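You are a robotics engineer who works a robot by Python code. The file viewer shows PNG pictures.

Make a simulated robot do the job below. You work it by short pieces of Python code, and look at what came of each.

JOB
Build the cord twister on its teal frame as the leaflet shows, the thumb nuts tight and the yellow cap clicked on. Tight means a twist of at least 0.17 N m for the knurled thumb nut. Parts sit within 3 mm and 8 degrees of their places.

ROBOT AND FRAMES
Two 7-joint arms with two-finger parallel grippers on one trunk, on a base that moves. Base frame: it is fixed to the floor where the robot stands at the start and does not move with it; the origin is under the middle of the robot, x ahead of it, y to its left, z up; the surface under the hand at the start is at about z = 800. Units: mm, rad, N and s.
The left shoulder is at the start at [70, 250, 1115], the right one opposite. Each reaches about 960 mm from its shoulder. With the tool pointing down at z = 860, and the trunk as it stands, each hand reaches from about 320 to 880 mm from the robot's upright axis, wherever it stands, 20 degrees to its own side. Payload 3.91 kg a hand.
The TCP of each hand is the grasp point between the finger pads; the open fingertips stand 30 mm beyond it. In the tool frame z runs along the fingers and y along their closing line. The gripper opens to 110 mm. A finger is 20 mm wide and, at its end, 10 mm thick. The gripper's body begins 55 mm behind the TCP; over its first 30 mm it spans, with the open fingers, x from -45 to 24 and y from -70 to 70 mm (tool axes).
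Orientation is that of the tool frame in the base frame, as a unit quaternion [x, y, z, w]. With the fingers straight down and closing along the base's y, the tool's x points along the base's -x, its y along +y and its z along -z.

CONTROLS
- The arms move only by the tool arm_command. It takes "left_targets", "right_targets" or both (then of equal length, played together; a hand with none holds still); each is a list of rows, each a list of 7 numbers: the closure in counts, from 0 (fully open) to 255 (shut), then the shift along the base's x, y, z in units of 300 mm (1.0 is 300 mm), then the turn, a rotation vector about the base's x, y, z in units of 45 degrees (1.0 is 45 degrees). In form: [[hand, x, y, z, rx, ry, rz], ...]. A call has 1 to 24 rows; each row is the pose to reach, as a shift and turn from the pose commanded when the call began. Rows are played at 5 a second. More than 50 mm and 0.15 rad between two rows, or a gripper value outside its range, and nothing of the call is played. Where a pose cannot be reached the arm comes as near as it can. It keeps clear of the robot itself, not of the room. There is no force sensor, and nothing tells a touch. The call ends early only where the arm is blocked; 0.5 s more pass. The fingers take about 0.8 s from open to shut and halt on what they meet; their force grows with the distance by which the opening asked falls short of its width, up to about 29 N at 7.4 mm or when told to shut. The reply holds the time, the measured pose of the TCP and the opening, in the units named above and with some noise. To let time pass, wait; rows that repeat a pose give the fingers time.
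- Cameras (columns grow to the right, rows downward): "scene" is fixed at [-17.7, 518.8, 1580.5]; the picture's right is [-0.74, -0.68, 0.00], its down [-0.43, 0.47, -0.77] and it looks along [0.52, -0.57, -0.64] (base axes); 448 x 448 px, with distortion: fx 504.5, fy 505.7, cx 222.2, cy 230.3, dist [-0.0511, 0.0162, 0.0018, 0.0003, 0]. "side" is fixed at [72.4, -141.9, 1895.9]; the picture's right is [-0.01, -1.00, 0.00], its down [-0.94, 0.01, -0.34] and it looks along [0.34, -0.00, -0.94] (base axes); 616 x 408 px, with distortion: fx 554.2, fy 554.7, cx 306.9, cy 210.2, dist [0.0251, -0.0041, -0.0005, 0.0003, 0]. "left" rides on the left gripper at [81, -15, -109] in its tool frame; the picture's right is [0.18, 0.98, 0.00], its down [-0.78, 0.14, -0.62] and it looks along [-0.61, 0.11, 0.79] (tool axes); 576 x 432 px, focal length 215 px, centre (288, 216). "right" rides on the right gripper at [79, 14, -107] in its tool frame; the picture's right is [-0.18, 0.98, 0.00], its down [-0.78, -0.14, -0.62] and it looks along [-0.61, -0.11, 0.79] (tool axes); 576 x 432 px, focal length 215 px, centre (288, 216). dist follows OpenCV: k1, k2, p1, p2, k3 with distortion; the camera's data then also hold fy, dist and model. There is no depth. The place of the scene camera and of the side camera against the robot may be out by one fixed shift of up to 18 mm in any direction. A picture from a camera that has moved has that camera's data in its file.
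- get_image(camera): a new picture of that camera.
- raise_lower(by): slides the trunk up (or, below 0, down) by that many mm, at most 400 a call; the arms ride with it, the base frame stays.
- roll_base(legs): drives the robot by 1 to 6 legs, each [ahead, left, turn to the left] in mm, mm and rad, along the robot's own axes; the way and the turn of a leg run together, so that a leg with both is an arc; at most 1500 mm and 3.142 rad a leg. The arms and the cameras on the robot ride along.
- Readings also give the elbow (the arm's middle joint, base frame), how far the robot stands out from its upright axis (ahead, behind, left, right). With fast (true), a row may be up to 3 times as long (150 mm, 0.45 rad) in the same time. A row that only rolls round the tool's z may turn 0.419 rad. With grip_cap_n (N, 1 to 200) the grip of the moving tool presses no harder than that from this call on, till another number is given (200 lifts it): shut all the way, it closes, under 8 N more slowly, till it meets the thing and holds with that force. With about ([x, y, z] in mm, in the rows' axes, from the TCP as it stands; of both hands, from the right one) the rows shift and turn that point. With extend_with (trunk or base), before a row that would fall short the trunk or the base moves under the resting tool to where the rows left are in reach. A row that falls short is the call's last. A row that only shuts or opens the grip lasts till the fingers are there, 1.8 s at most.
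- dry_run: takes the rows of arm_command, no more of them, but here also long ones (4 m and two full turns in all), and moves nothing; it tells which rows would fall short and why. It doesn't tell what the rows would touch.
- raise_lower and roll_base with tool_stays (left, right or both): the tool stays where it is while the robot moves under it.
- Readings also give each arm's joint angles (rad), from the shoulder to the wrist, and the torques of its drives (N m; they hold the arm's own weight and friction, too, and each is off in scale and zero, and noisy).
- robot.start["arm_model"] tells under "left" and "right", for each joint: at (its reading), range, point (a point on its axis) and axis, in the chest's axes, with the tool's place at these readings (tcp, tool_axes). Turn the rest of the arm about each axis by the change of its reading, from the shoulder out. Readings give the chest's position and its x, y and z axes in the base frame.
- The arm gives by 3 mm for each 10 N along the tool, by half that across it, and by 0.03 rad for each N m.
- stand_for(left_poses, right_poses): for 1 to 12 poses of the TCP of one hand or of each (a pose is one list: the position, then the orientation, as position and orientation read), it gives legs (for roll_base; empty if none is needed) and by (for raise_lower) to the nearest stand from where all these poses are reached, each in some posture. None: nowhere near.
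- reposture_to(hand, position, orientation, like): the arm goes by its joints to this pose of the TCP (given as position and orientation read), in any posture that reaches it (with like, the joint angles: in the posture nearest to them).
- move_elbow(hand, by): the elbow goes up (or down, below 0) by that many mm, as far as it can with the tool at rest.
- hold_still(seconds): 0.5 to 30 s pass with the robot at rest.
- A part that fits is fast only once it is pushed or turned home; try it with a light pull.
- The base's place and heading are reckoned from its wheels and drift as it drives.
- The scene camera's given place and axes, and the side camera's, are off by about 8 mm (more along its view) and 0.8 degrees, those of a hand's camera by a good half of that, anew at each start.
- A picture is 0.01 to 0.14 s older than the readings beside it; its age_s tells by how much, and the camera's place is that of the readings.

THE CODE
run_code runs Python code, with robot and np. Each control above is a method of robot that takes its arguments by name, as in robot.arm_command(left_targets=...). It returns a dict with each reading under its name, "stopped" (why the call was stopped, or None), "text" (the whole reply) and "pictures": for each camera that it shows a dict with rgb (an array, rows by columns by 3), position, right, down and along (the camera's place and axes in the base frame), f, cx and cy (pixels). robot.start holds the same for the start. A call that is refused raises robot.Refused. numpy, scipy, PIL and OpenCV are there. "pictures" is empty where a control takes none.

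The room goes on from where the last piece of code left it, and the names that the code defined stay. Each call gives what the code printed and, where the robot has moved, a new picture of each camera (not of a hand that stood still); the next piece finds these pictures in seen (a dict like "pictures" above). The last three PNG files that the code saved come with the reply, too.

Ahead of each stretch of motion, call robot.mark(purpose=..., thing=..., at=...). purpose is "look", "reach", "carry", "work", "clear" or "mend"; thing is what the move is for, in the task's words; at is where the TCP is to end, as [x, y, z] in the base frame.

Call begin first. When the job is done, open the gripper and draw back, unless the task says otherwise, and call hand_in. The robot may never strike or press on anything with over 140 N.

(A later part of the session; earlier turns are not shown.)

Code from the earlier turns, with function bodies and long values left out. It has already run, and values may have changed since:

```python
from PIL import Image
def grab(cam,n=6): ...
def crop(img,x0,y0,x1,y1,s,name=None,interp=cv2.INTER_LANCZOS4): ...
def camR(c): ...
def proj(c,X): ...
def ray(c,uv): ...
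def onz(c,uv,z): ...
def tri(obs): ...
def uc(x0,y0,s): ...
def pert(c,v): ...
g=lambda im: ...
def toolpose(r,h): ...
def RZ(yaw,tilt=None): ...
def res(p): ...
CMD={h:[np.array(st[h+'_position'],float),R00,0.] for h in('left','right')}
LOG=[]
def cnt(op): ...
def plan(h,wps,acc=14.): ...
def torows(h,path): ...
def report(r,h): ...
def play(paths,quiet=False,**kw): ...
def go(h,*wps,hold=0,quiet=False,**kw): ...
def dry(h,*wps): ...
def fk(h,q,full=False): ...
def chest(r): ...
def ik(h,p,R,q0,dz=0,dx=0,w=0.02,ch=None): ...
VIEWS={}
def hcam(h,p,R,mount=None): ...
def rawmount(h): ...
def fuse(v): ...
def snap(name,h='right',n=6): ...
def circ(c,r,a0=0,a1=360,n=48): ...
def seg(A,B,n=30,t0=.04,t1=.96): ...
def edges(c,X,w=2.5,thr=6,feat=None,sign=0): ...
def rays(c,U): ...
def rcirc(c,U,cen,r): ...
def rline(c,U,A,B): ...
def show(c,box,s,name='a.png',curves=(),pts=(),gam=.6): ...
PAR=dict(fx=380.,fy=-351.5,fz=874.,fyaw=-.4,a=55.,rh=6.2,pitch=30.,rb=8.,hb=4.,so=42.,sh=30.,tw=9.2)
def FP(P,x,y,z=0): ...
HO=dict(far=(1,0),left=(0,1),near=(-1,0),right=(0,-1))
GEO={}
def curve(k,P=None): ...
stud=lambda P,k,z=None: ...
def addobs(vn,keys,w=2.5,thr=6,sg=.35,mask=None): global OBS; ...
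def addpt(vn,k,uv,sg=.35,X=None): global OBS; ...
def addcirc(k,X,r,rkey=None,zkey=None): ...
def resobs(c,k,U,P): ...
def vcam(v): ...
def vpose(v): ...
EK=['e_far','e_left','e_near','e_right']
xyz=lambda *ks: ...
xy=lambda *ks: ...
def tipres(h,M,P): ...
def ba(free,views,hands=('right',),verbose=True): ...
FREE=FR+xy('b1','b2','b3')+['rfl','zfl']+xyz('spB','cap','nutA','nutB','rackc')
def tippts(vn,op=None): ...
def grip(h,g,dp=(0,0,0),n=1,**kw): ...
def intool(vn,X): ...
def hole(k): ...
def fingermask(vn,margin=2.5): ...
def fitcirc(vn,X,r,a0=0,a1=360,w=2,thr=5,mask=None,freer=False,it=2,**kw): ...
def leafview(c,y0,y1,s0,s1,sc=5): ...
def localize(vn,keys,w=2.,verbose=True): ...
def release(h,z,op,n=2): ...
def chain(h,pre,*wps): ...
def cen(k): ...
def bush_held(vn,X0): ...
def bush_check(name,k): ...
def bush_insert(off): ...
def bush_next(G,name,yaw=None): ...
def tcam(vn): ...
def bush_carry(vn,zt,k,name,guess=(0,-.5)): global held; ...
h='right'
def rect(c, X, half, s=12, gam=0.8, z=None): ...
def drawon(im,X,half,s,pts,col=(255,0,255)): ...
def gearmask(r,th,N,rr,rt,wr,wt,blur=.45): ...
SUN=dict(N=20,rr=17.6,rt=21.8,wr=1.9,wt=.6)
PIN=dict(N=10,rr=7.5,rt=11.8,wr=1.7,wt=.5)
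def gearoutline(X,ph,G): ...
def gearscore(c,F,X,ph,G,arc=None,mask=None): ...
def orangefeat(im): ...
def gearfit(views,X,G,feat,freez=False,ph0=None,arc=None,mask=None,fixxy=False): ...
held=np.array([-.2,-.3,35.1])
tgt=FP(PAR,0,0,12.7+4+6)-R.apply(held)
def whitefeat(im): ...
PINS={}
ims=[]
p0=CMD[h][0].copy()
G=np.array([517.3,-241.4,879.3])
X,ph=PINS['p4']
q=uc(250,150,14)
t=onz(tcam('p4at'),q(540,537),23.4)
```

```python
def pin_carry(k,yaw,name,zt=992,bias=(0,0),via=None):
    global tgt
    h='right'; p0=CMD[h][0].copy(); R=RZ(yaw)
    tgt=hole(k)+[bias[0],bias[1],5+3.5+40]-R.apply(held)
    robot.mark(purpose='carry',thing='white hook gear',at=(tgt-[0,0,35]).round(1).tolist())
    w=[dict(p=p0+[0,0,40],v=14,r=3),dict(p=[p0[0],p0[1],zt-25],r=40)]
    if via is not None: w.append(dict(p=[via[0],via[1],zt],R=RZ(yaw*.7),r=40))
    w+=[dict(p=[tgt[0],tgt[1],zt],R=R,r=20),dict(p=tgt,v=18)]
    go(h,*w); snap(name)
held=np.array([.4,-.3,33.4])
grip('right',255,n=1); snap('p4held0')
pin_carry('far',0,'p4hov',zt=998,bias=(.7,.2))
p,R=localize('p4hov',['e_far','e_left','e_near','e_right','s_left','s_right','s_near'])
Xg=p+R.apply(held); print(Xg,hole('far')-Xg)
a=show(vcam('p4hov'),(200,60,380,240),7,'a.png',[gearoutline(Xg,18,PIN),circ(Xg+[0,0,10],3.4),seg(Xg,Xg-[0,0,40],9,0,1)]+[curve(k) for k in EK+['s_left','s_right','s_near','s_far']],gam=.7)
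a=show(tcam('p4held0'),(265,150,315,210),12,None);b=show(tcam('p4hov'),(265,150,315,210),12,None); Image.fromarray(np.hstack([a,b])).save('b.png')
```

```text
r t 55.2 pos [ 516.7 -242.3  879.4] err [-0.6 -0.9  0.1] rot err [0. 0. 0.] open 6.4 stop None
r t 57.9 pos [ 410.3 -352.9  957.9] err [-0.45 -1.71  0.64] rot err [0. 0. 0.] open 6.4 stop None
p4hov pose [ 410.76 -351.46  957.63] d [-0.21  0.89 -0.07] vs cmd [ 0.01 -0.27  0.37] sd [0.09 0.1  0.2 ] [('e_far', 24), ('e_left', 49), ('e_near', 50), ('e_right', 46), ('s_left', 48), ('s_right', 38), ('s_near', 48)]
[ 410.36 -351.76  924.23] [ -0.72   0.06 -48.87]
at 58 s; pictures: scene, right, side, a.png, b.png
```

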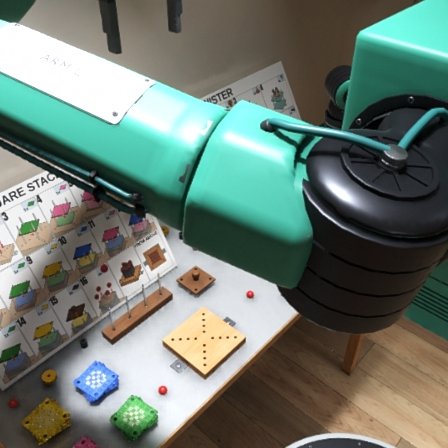

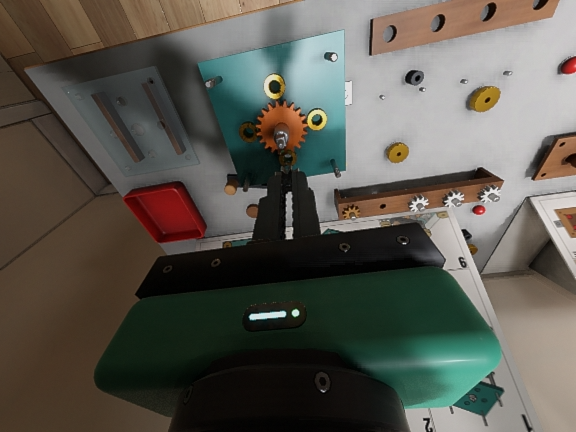

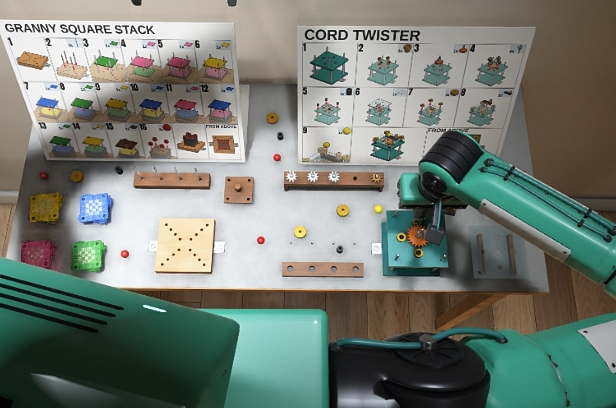

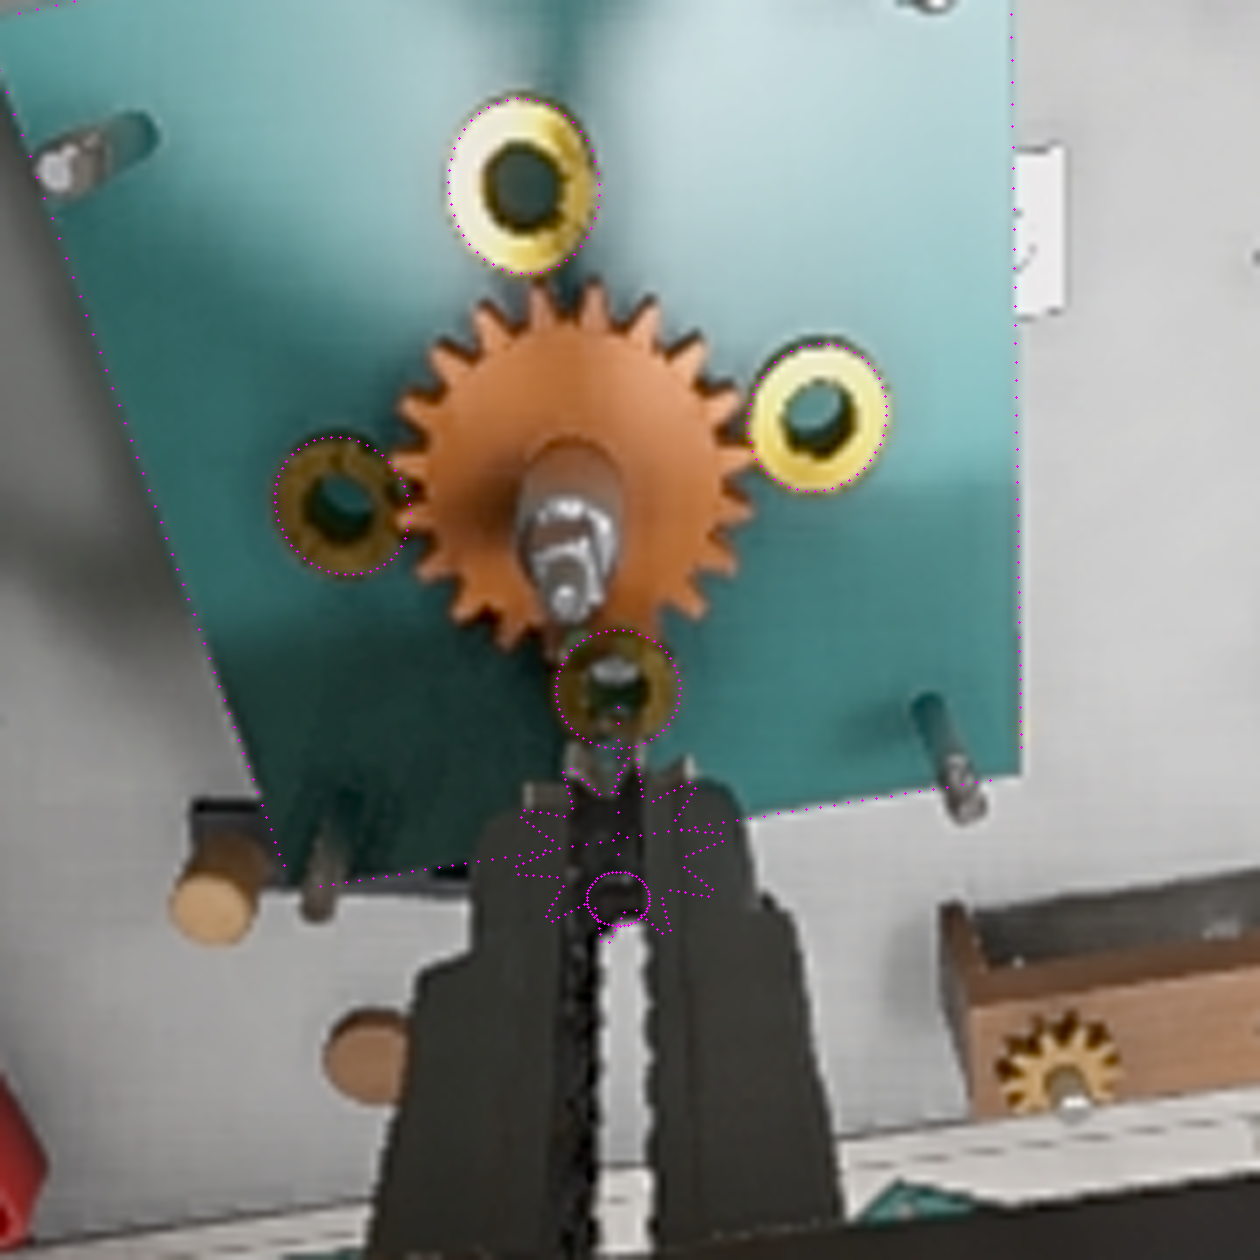

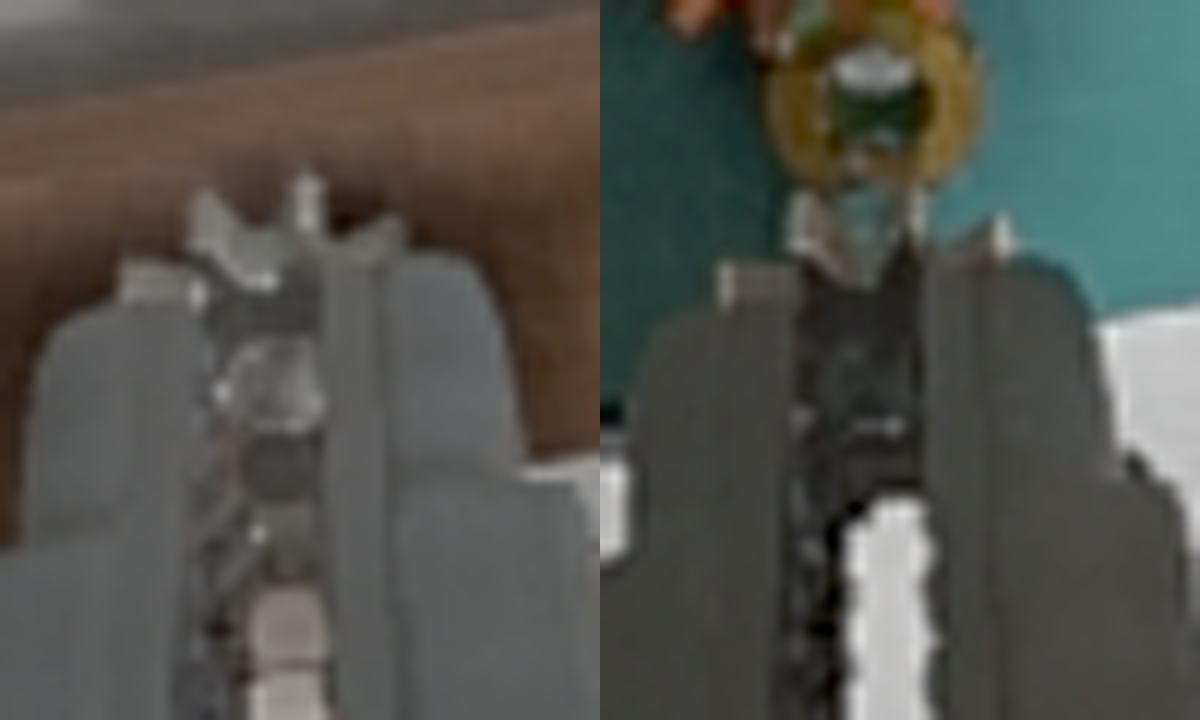

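```python
Xs,ph,sc_=gearfit(['p4hov'],FP(PAR,0,0,13.6),SUN,orangefeat,ph0=0); print('sun',Xs-FP(PAR,0,0,0),ph,sc_)
for k in HO:
    X,r,U=fitcirc('p4hov',hole(k)+[0,0,5],4.5,freer=True,w=1.5); X2,r2,U2=fitcirc('p4hov',hole(k)+[0,0,5],8.5,freer=True,w=1.5); print(k,X-hole(k),round(r,2),X2-hole(k),round(r2,2))
c=tcam('p4hov')
hook=np.array([[.4,-.3+3.3*np.cos(a),33.4+36.5+3.3*np.sin(a)] for a in np.linspace(0,np.pi,9)])
show(c,(270,145,310,190),22,'a.png',[hook,gearoutline(held,18,PIN),gearoutline(held+[0,0,8],18,PIN)[5::12]],gam=.6)
```

```text
sun [ 0.28 -0.14 13.6 ] -0.3516422385790726 0.8600498631793928
far [-0.2  -0.14  5.  ] 4.44 [-0.21 -0.45  5.  ] 8.49
left [-0.01  0.2   5.  ] 4.57 [0.26 0.17 5.  ] 8.26
near [ 0.   -0.09  5.  ] 4.56 [ 0.03 -0.17  5.  ] 8.31
right [ 0.25 -0.72  5.  ] 4.45 [ 0.03 -0.42  5.  ] 8.4
at 58 s; pictures: a.png
```

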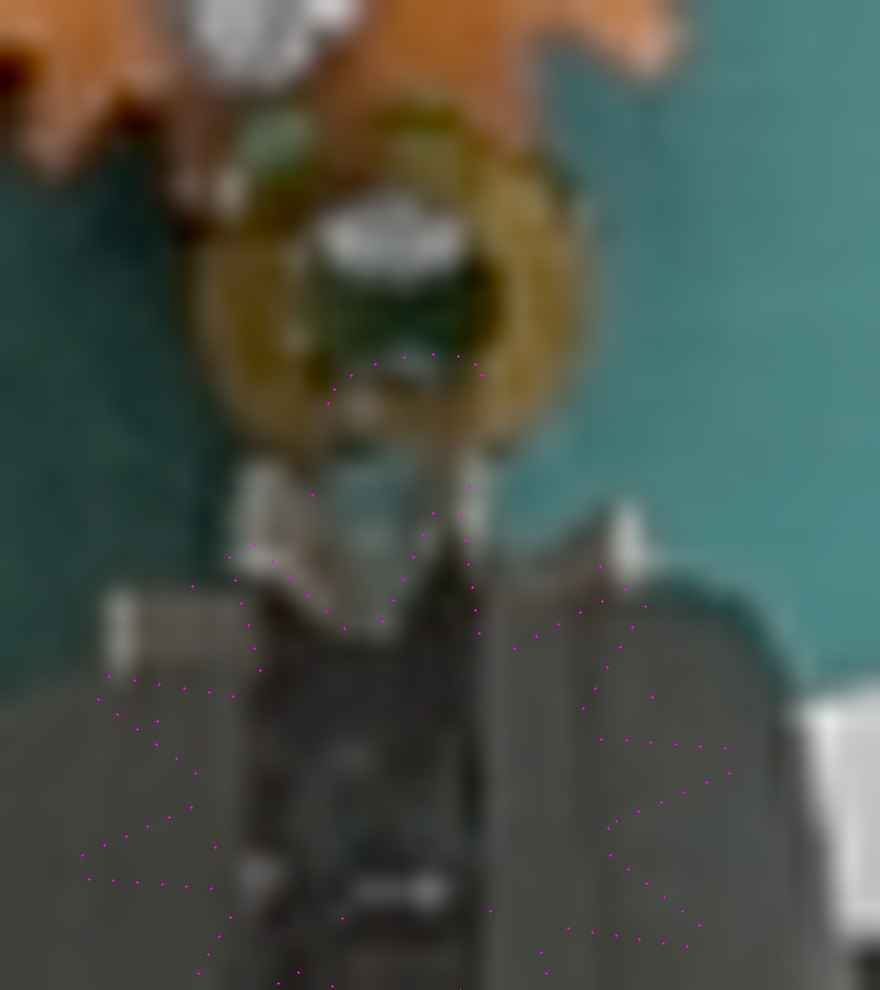

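```python
def pin_insert(off,name,split=True,R=None):
    h='right'; c0=CMD[h][0]+[off[0],off[1],0]; R=R or CMD[h][1]
    r=go(h,dict(p=[c0[0],c0[1],c0[2]-2],R=R,v=5,r=1),dict(p=[c0[0],c0[1],931.5],v=7))
    if r['right_position'][2]-931.5>1.8: print('resists'); snap(name); return False
    r=go(h,dict(p=[c0[0],c0[1],920],v=5)); snap(name); return True
ok=pin_insert([-.8,0],'p4in')
p,R=localize('p4in',['e_left','e_near','e_right','s_left','s_right','s_near'])
Xg=p+R.apply(held); print(ok,Xg-hole('far'))
a=show(vcam('p4in'),(200,60,380,240),7,'a.png',[gearoutline(Xg,18,PIN)]+[curve(k) for k in EK+['s_left','s_right','s_near']],gam=.7)
```

```text
r t 58.9 pos [ 411.2 -351.9  930. ] err [ 1.25 -0.71 -1.5 ] rot err [-0.11  0.    0.  ] open 6.4 stop None
r t 59.8 pos [ 410.3 -350.9  923.1] err [0.35 0.29 3.1 ] rot err [ 0.   -0.11  0.11] open 6.4 stop None
p4in pose [ 409.94 -350.5   923.38] d [-0.94  0.13 -0.23] vs cmd [-0.    0.69  3.38] sd [0.07 0.08 0.19] [('e_left', 44), ('e_near', 24), ('e_right', 48), ('s_left', 43), ('s_right', 40), ('s_near', 35)]
True [-0.06  0.86 14.61]
at 60 s; pictures: scene, right, side, a.png
```

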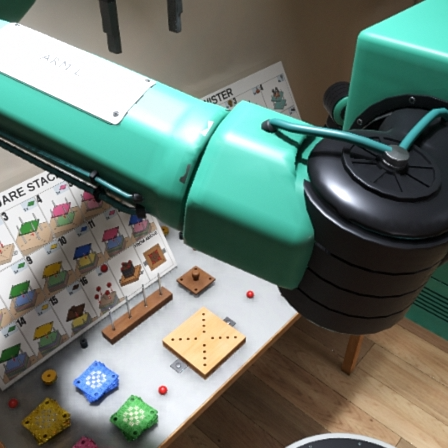

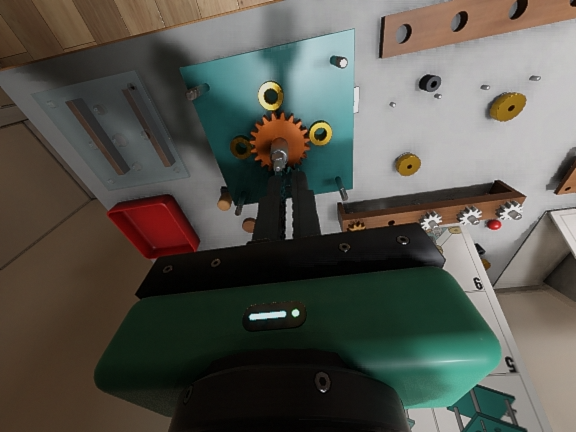

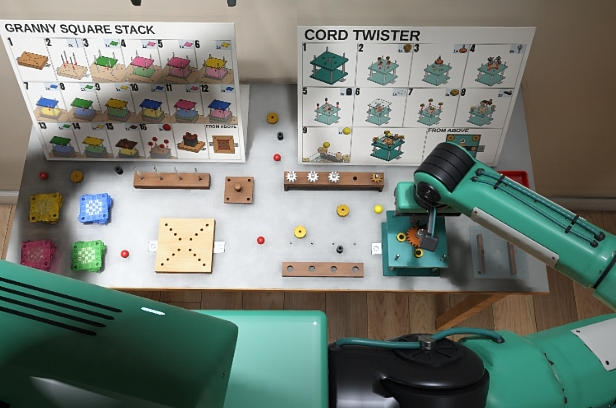

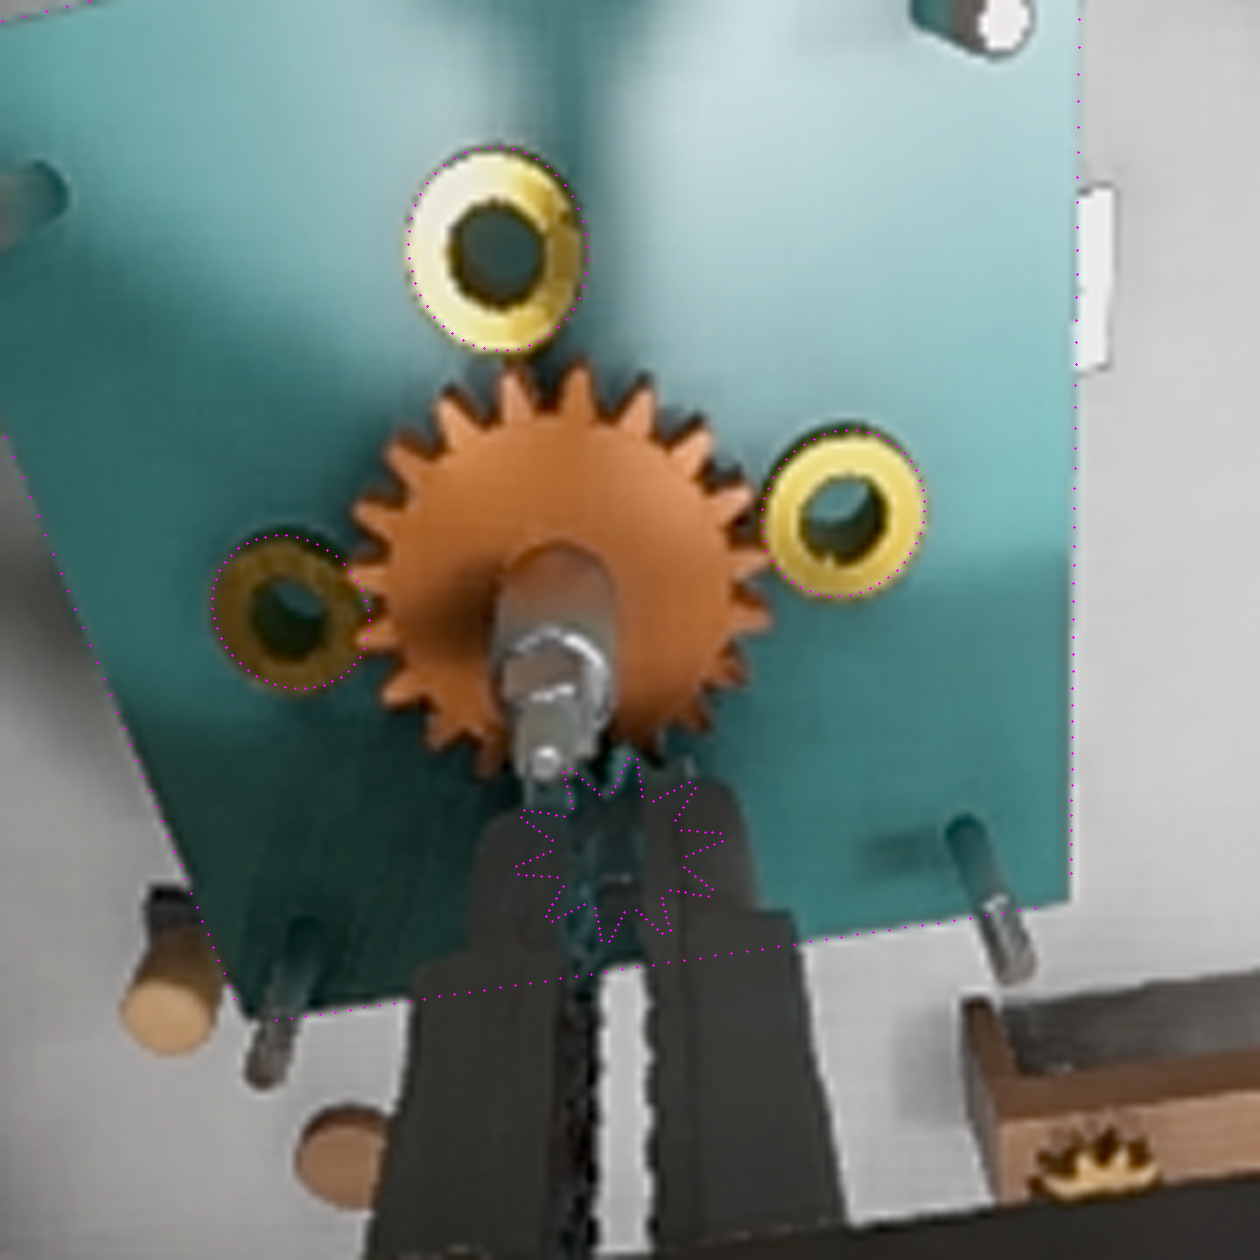

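```python
def pin_next(k,name,yawmid=None):
    h='right'; p0=CMD[h][0].copy(); R=CMD[h][1]
    robot.mark(purpose='clear',thing='white hook gear',at=[round(p0[0],1),round(p0[1],1),923.5])
    play({h:release(h,923.2,18,1)},quiet=True)
    X,ph=PINS[k]; G=np.array([X[0]+.1,X[1]-.2,879.3])
    robot.mark(purpose='reach',thing='white hook gear',at=G.round(1).tolist())
    go(h,dict(p=[p0[0],p0[1],945],v=25,r=3),dict(p=[p0[0],p0[1],980],r=14),dict(p=[G[0],G[1],960],R=RZ(0),r=40),dict(p=G+[0,0,20],r=3),dict(p=G,v=10))
    snap(name); c=tcam(name)
    show(c,(265,160,315,210),20,'a.png',[gearoutline([.3,-.2,33.4],18,PIN),circ([.3,-.2,23.4],3.4)],gam=.7)
pin_next('p3','p3at')
PAR['hf']=5.5
for k,(a,b) in HO.items(): GEO['s_'+k]=('c',lambda P,a=a,b=b:(FP(P,a*P['pitch'],b*P['pitch'],P['hf']),P['rfl']))
VL=['r0','w0','b3pre','b3at','b3hov','b3in','b2hov','b1hov','b0hov','b0in','sunhov','sunin','p4hov','p4in']
import time; t0=time.time()
ba(FREE+['hf'],VL); print(time.time()-t0)
```

```text
r t 63.2 pos [ 516.6 -199.7  878.7] err [-0.63 -1.14 -0.6 ] rot err [0.   0.   0.23] open 17.7 stop None
fx=379.36(0.26) fy=-351.71(0.17) fz=876.39(0.51) fyaw=-0.38(0.09) a=55.00(0.04) rh=6.03(0.02) pitch=30.00(0.02) tw=9.16(0.12) tg=0.78(0.16) b1_x=335.51(0.46) b1_y=-153.56(0.58) b2_x=335.31(0.45) b2_y=-196.88(0.50) b3_x=334.91(0.39) b3_y=-240.24(0.33) rfl=8.37(0.03) zfl=814.25(0.81) spB_x=376.14(0.47) spB_y=-210.64(0.58) spB_z=813.89(0.96) cap_x=462.72(0.70) cap_y=-290.64(0.42) cap_z=805.27(0.96) nutA_x=458.01(0.93) nutA_y=-217.94(1.30) nutA_z=812.47(2.21) nutB_x=411.90(0.78) nutB_y=-129.80(2.01) nutB_z=811.24(2.47) rackc_x=348.00(0.79) rackc_y=-256.01(0.55) rackc_z=809.46(2.00) hf=6.18(0.14)
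right [  83.98   15.34 -118.8 ] [ 0.07 -0.34  0.26] sd [0.33 0.22 0.48 0.08 0.11 0.16]
r0 [ 0.26 -0.23  0.07 -0.   -0.01 -0.02] med|e| 0.22
w0 [-0.65  0.31 -0.53 -0.01  0.03  0.01] med|e| 0.15
b3pre [ 0.48  0.03  0.39 -0.   -0.02 -0.01] med|e| 0.14
b3at [ 0.17 -0.31  0.12 -0.01  0.02  0.01] med|e| 0.17
b3hov [ 0.41  0.35 -0.14  0.    0.    0.01] med|e| 0.12
b3in [-0.05 -0.45 -0.05 -0.01 -0.01  0.01] med|e| 0.16
b2hov [-0.05  0.17  0.58 -0.   -0.01  0.  ] med|e| 0.19
b1hov [ 0.14  0.01 -0.52 -0.    0.01 -0.  ] med|e| 0.18
b0hov [ 0.04 -0.49 -0.23 -0.   -0.    0.  ] med|e| 0.19
b0in [ 0.34  0.08 -0.08 -0.   -0.    0.  ] med|e| 0.16
sunhov [ 0.01  0.25 -0.27  0.   -0.01 -0.  ] med|e| 0.18
sunin [-0.63 -0.24  0.54 -0.   -0.01 -0.  ] med|e| 0.22
p4hov [ 0.11  0.64  0.04  0.01 -0.   -0.  ] med|e| 0.25
p4in [-0.58 -0.11  0.08 -0.    0.01  0.  ] med|e| 0.21
20.650676727294922
at 63 s; pictures: scene, right, side, a.png
```

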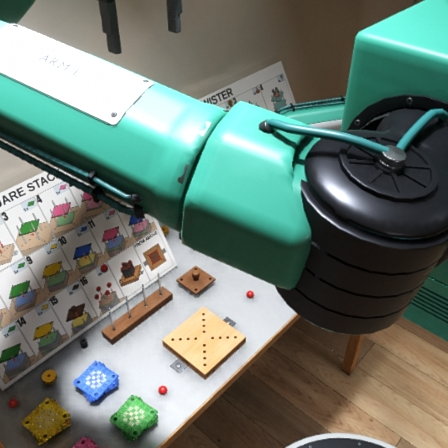

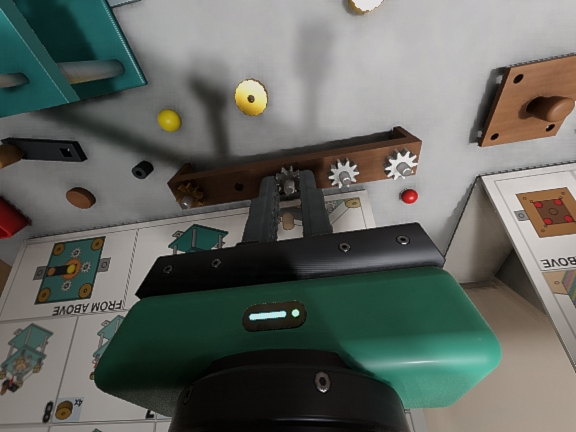

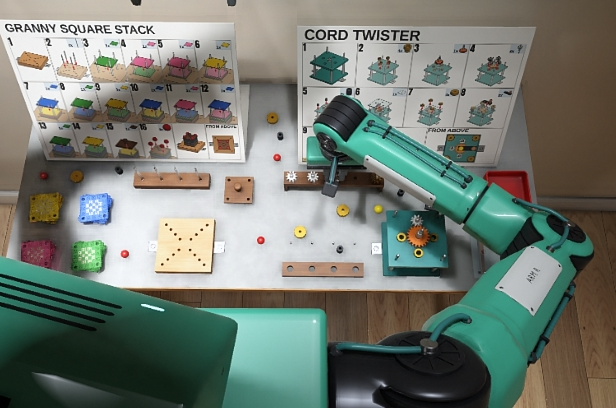

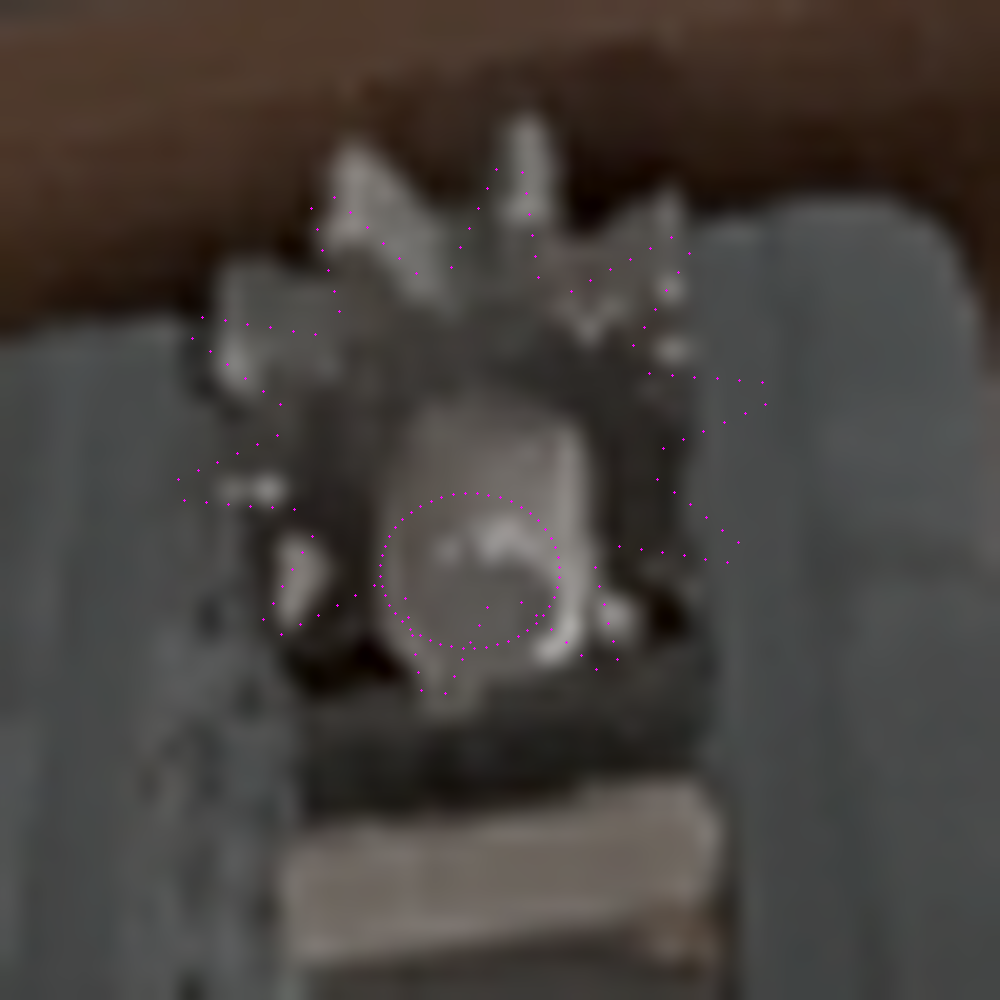

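```python
TZ=31.5
print('p4 was',onz(tcam('p4at'),uc(250,150,14)(540,537),22.4))
t=onz(tcam('p3at'),uc(265,160,20)(487,597),22.4); print('p3',t)
for k in('p2','p1'):
    X,ph,s_=gearfit(['p3at','p4at'],PINS[k][0]+[0,0,1],PIN,whitefeat); print(k,X,ph)
held=np.array([t[0],-.2,32.4])
grip('right',255,dp=CMD[h][1].apply([0,t[1]+.2,0]),n=3)
def pin_carry(k,yaw,name,zt=998,bias=(0,0),via=None):
    global tgt
    h='right'; p0=CMD[h][0].copy(); R=RZ(yaw)
    tgt=hole(k)+[bias[0],bias[1],6+3.5+40]-R.apply(held)
    robot.mark(purpose='carry',thing='white hook gear',at=(tgt-[0,0,35]).round(1).tolist())
    w=[dict(p=p0+[0,0,40],v=14,r=3),dict(p=[p0[0],p0[1],zt-20],r=40)]
    if via is not None: w.append(dict(p=[via[0],via[1],zt],R=RZ(yaw*.7),r=40))
    w+=[dict(p=[tgt[0],tgt[1],zt],R=R,r=20),dict(p=tgt,v=18)]
    go(h,*w); snap(name)
def pin_check(name,k,keys,ph):
    p,R=localize(name,keys); Xg=p+R.apply(held); Xh=p+R.apply(held+[0,0,25]); print('gear',hole(k)-Xg,'shaft',hole(k)-Xh)
    Xs,phs,sc_=gearfit([name],FP(PAR,0,0,13.7),SUN,orangefeat,ph0=0,mask=fingermask(name,1)); print('sun',Xs-FP(PAR,0,0,0),phs,sc_)
    show(vcam(name),(200,60,380,240),7,'a.png',[gearoutline(Xg,ph,PIN),gearoutline(Xs,phs,SUN),seg(Xg,Xg-[0,0,40],9,0,1)]+[curve(x) for x in keys+['s_'+k]],gam=.7)
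    return (hole(k)-Xh)[:2]
pin_carry('right',-90,'p3hov')
off=pin_check('p3hov','right',EK+['s_left','s_near'],0)
```

```text
p4 was [ 1.08 -0.06 22.4 ]
p3 [-0.31  0.28 22.4 ]
p2 [ 517.24 -156.54  846.78] 17.658176686340468
p1 [ 517.76 -113.39  846.47] 17.58451904754987
r t 64.1 pos [ 517.5 -198.4  879.5] err [ 0.27 -0.32  0.2 ] rot err [0.   0.11 0.23] open 6.4 stop None
r t 68.3 pos [ 380.2 -381.7  957.5] err [ 0.84 -0.3  -0.79] rot err [ 0.08  0.08 -0.  ] open 6.4 stop None
p3hov pose [ 380.17 -380.64  958.02] d [ 0.36  0.95 -0.11] vs cmd [ 0.81  0.77 -0.27] sd [0.1  0.09 0.21] [('e_far', 50), ('e_left', 44), ('e_near', 50), ('e_right', 17), ('s_left', 48), ('s_near', 46)]
gear [ -0.77  -0.84 -49.23] shaft [ -0.75  -0.9  -24.23]
sun [ 0.18  0.2  13.7 ] 1.0010691159848244 0.8582044464410407
at 68 s; pictures: scene, right, side, a.png
```

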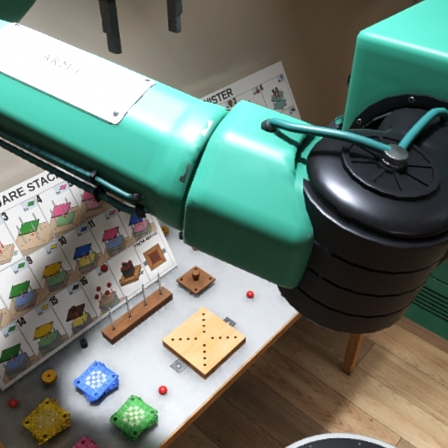

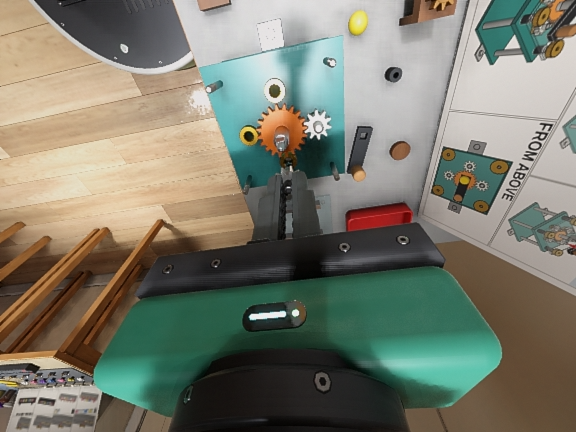

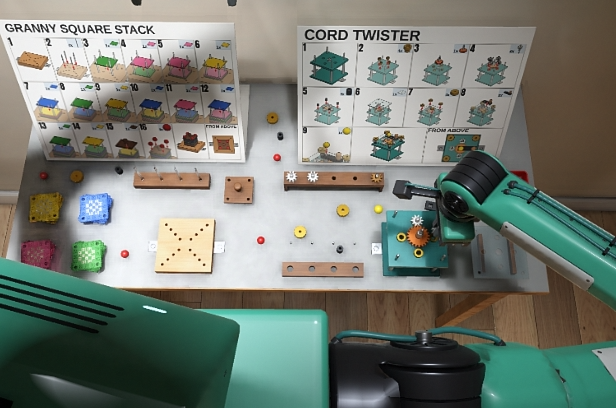

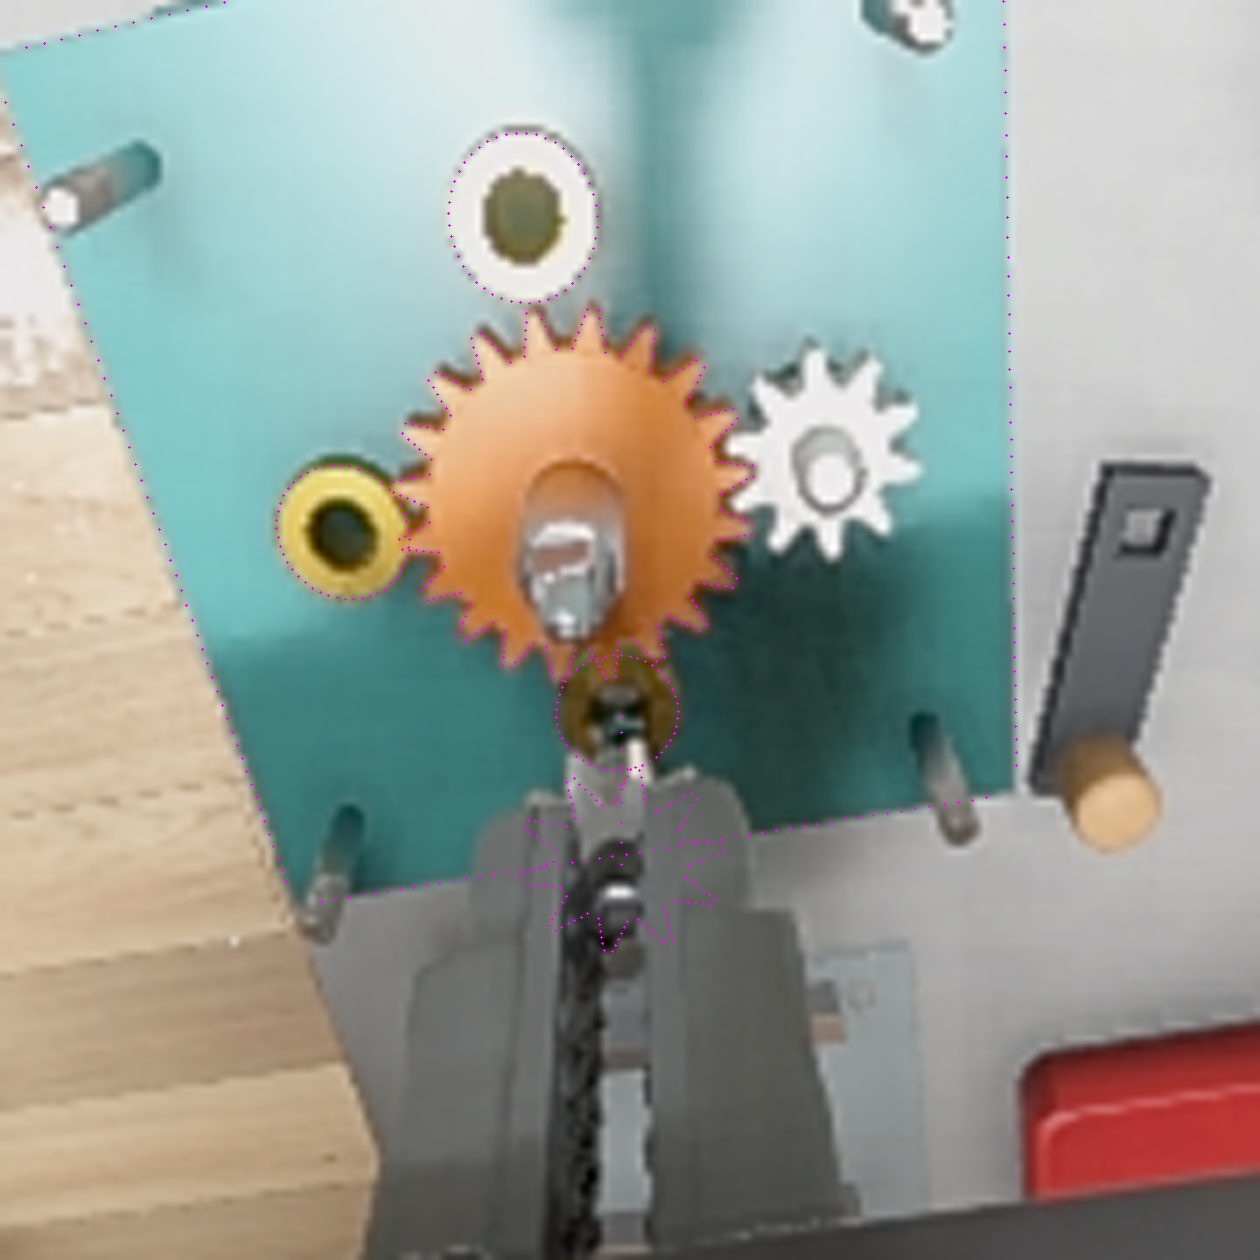

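```python
def pin_insert(off,name,R=None):
    h='right'; c0=CMD[h][0]+[off[0],off[1],0]; R=R or CMD[h][1]
    r=go(h,dict(p=[c0[0],c0[1],c0[2]-2],R=R,v=5,r=1),dict(p=[c0[0],c0[1],929],v=7))
    if r['right_position'][2]-929>1.8: print('resists'); snap(name); return False
    r=go(h,dict(p=[c0[0],c0[1],920.5],v=5)); snap(name); return r['right_position'][2]<925
ok=pin_insert(off+[0,-.2],'p3in',RZ(-92.7))
p,R=localize('p3in',EK+['s_left','s_near'])
Xg=p+R.apply(held); print(ok,Xg-hole('right'))
print(gearfit(['p3in'],FP(PAR,0,0,13.7),SUN,orangefeat,ph0=0,mask=fingermask('p3in',1)))
if ok:
    PINS['p2']=(np.array([517.6,-155.4,846.8]),17.6); PINS['p1']=(np.array([518.1,-112.3,846.8]),17.6)
    pin_next('p2','p2at')
```

```text
r t 70.1 pos [ 379.  -381.9  928.2] err [ 0.39  0.6  -0.8 ] rot err [0.   0.   0.11] open 6.4 stop None
r t 70.7 pos [ 377.4 -381.6  922.3] err [-1.21  0.9   1.8 ] rot err [-0.   -0.16  0.27] open 6.4 stop None
p3in pose [ 379.33 -382.26  922.51] d [1.15 0.56 0.09] vs cmd [0.72 0.24 2.01] sd [0.08 0.07 0.15] [('e_far', 49), ('e_left', 39), ('e_near', 50), ('e_right', 16), ('s_left', 48), ('s_near', 48)]
True [ 0.08 -0.88 13.72]
(array([ 379.41, -351.61,  890.09]), np.float64(1.058944462135847), np.float64(0.8206750180908705))
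r t 75.4 pos [ 517.8 -154.8  879.1] err [ 0.1  0.8 -0.2] rot err [0.11 0.23 0.  ] open 17.6 stop None
at 75 s; pictures: scene, right, side, a.png
```

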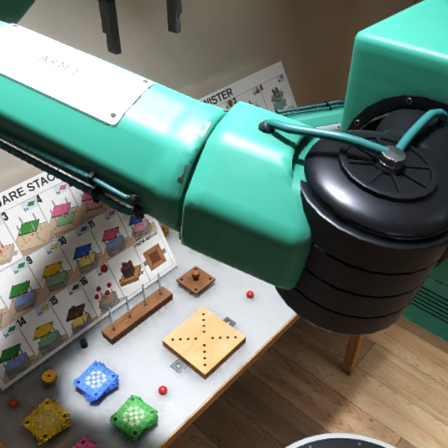

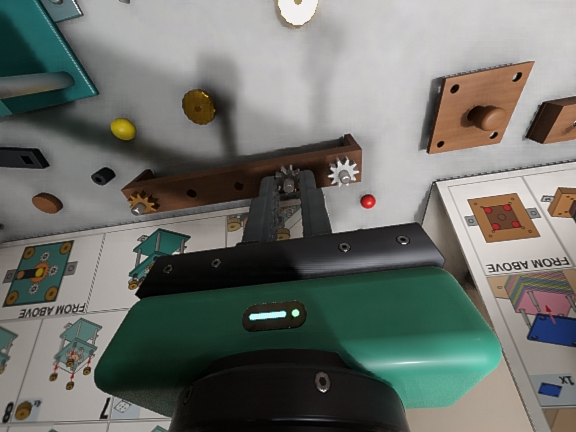

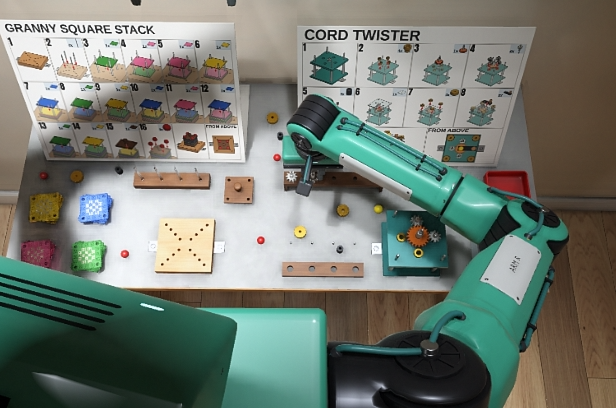

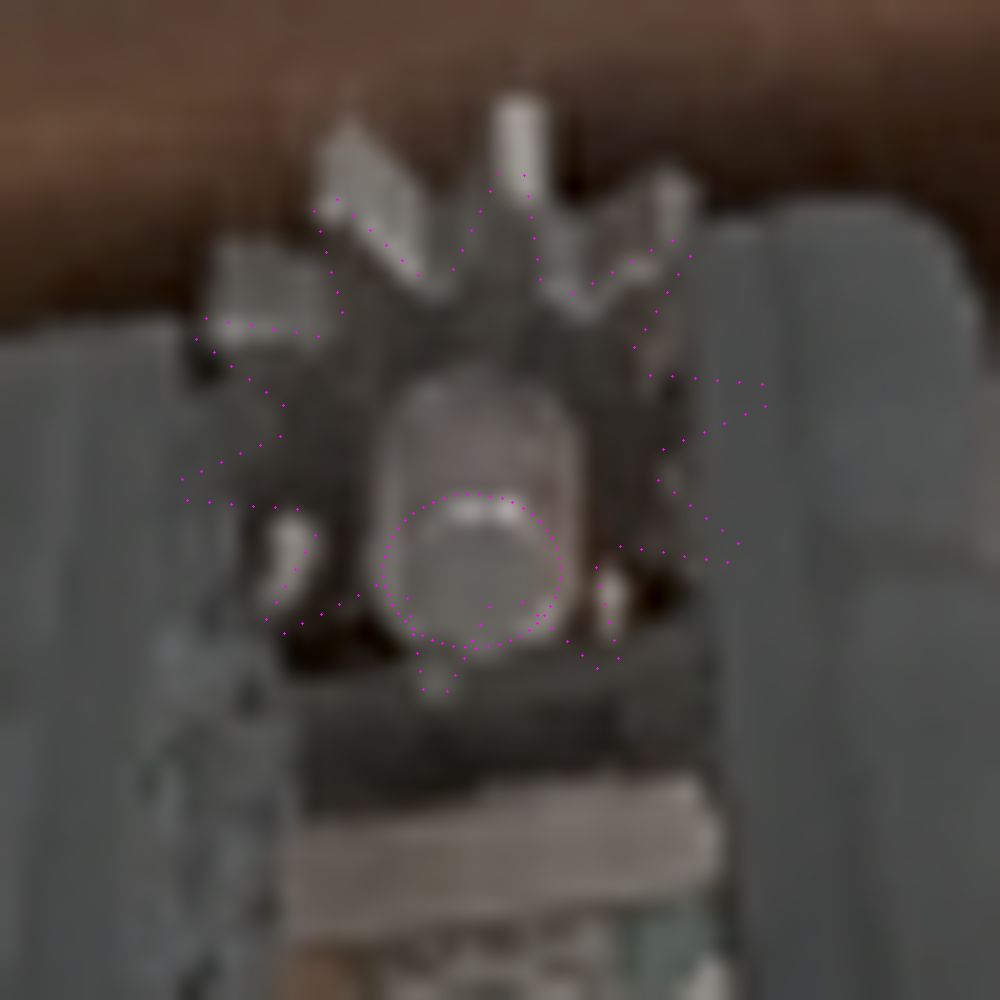

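```python
t=onz(tcam('p2at'),uc(265,160,20)(476,575),22.4); print('p2',t)
held=np.array([t[0],-.2,32.4])
grip('right',255,dp=CMD[h][1].apply([0,t[1]+.2,0]),n=3)
pin_carry('near',-2.8,'p2hov')
off=pin_check('p2hov','near',EK+['s_left'],14.8)
```

```text
p2 [ 0.72  0.04 22.4 ]
r t 76.4 pos [ 518.  -154.7  879.3] err [0.3  0.66 0.  ] rot err [0.11 0.23 0.  ] open 6.9 stop None
r t 79.7 pos [ 347.1 -352.1  957.4] err [-2.98 -0.75 -0.89] rot err [-0.11  0.23  0.16] open 6.9 stop None
p2hov pose [ 349.79 -352.02  958.52] d [1.2  0.26 1.3 ] vs cmd [-0.29 -0.67  0.23] sd [0.15 0.12 0.24] [('e_far', 11), ('e_left', 50), ('e_near', 49), ('e_right', 32), ('s_left', 33)]
gear [  0.32   0.73 -49.73] shaft [  0.35   0.78 -24.73]
sun [ 0.03  0.12 13.7 ] 0.8730911665296051 0.5067096177347014
at 80 s; pictures: scene, right, side, a.png
```

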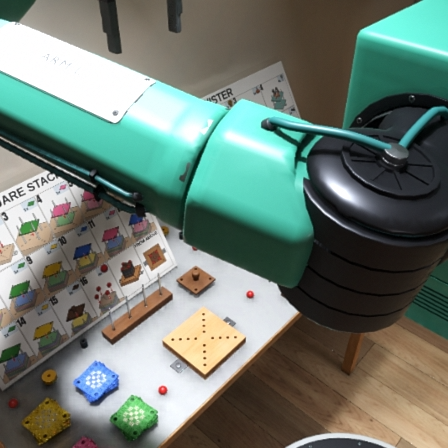

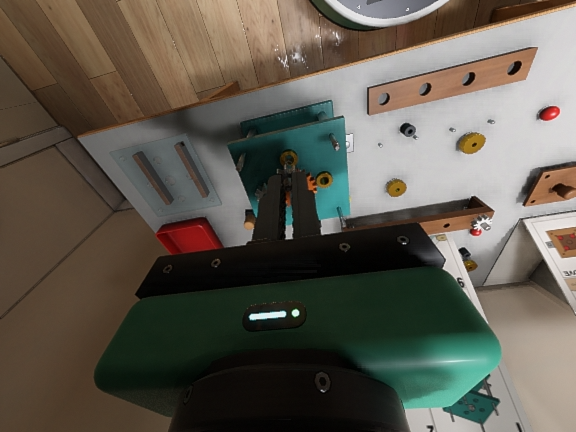

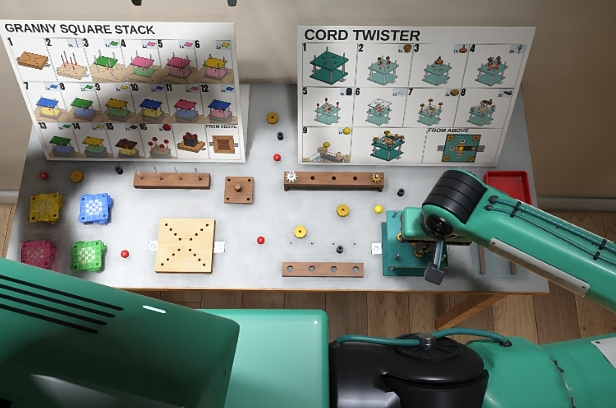

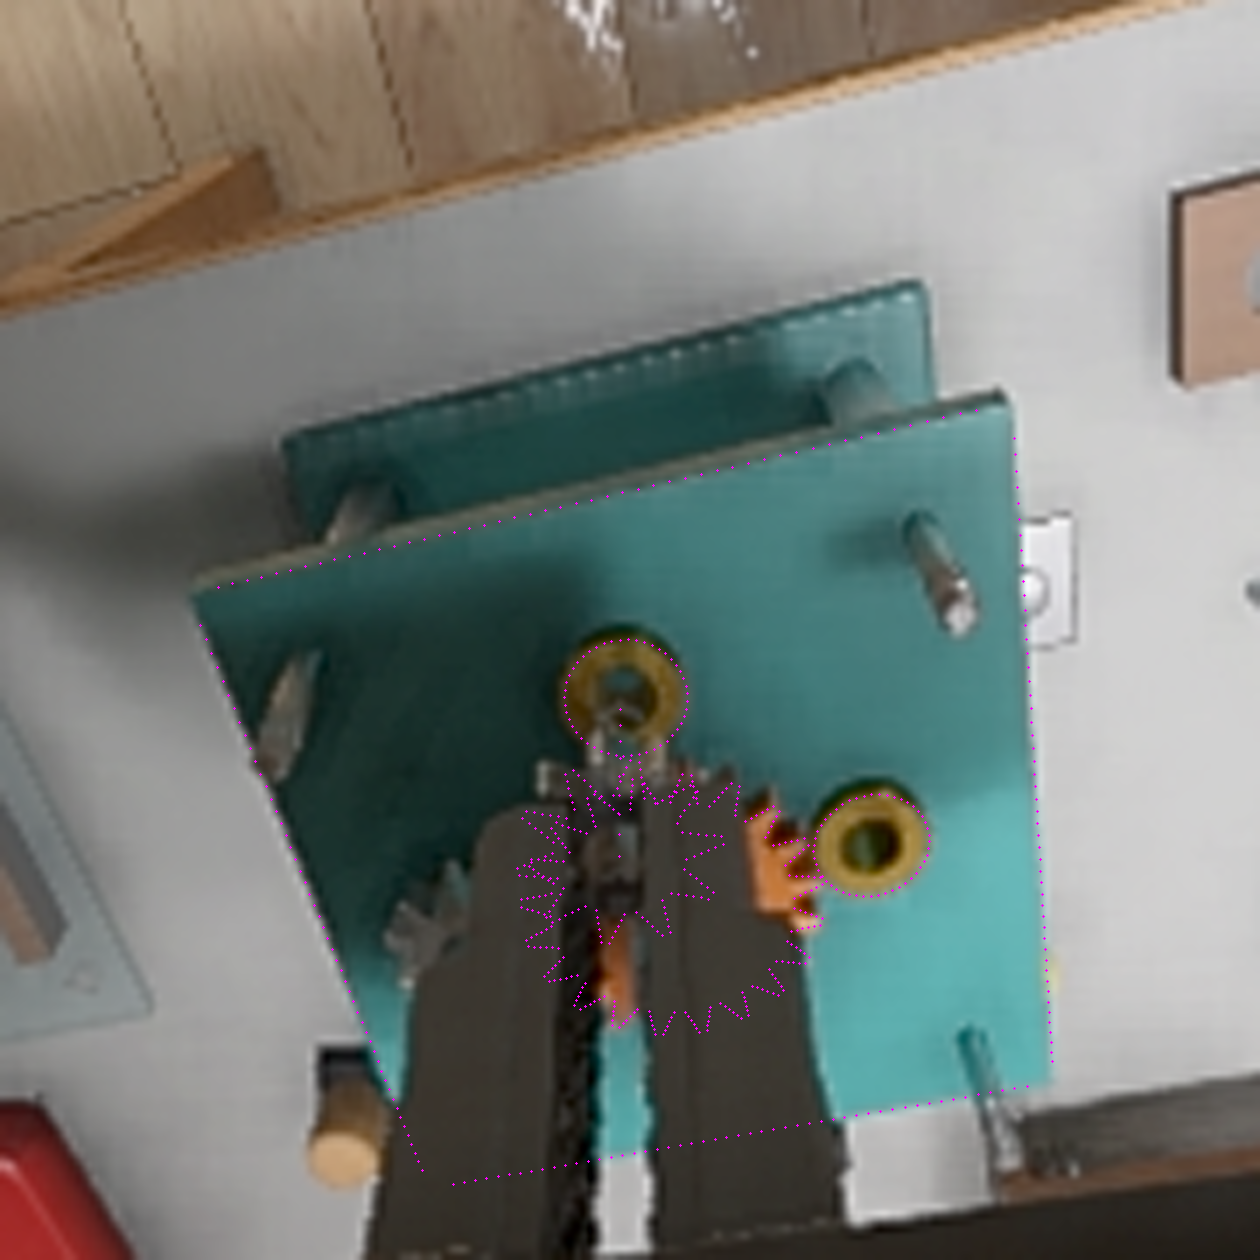

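```python
ims=[show(tcam(vn),(268,150,310,200),12,None,[gearoutline([hx,-.2,32.4],17.6,PIN)] ,gam=.5) for vn,hx in(('p4hov',1.08),('p3hov',-.31),('p2hov',.72))]
ims2=[show(tcam(vn),(268,150,310,200),12,None,gam=.5) for vn in('p4hov','p3hov','p2hov')]
Image.fromarray(np.vstack([np.hstack(ims),np.hstack(ims2)])).save('a.png')
S=grab('side',6); crop(S['rgb'],370,190,480,290,10,'b.png')
for l in LOG[-4:]: print(l['right_joint angles'],l['right_joint torques'],l['chest position'],l['right_elbow'],l['right_opening'])
```

```text
[0.239, 1.26, -0.784, 2.145, 1.009, -1.319, 2.421] [11.43, 13.8, 4.14, 4.09, -0.08, -0.27, 0.36] [4.0, -1.8, 1344.8] [116.5, -630.0, 1216.9] 17.6
[0.74, 0.599, -1.192, 1.733, 0.895, -1.534, 1.014] [21.96, 3.37, 4.88, 5.51, 0.09, -0.24, 0.37] [5.2, -1.1, 1343.4] [304.6, -460.3, 1098.1] 17.6
[0.74, 0.599, -1.192, 1.731, 0.895, -1.534, 1.012] [20.54, 2.22, 4.94, 5.46, 0.05, -0.18, 0.17] [5.0, -1.1, 1343.4] [305.9, -459.9, 1097.5] 6.9
[0.475, 1.328, -1.042, 2.297, 1.023, -1.326, 1.014] [10.64, 13.18, 4.33, 3.78, -0.02, -0.23, 0.48] [4.4, -2.0, 1346.7] [130.0, -636.0, 1250.8] 6.9
at 80 s; pictures: a.png, b.png
```

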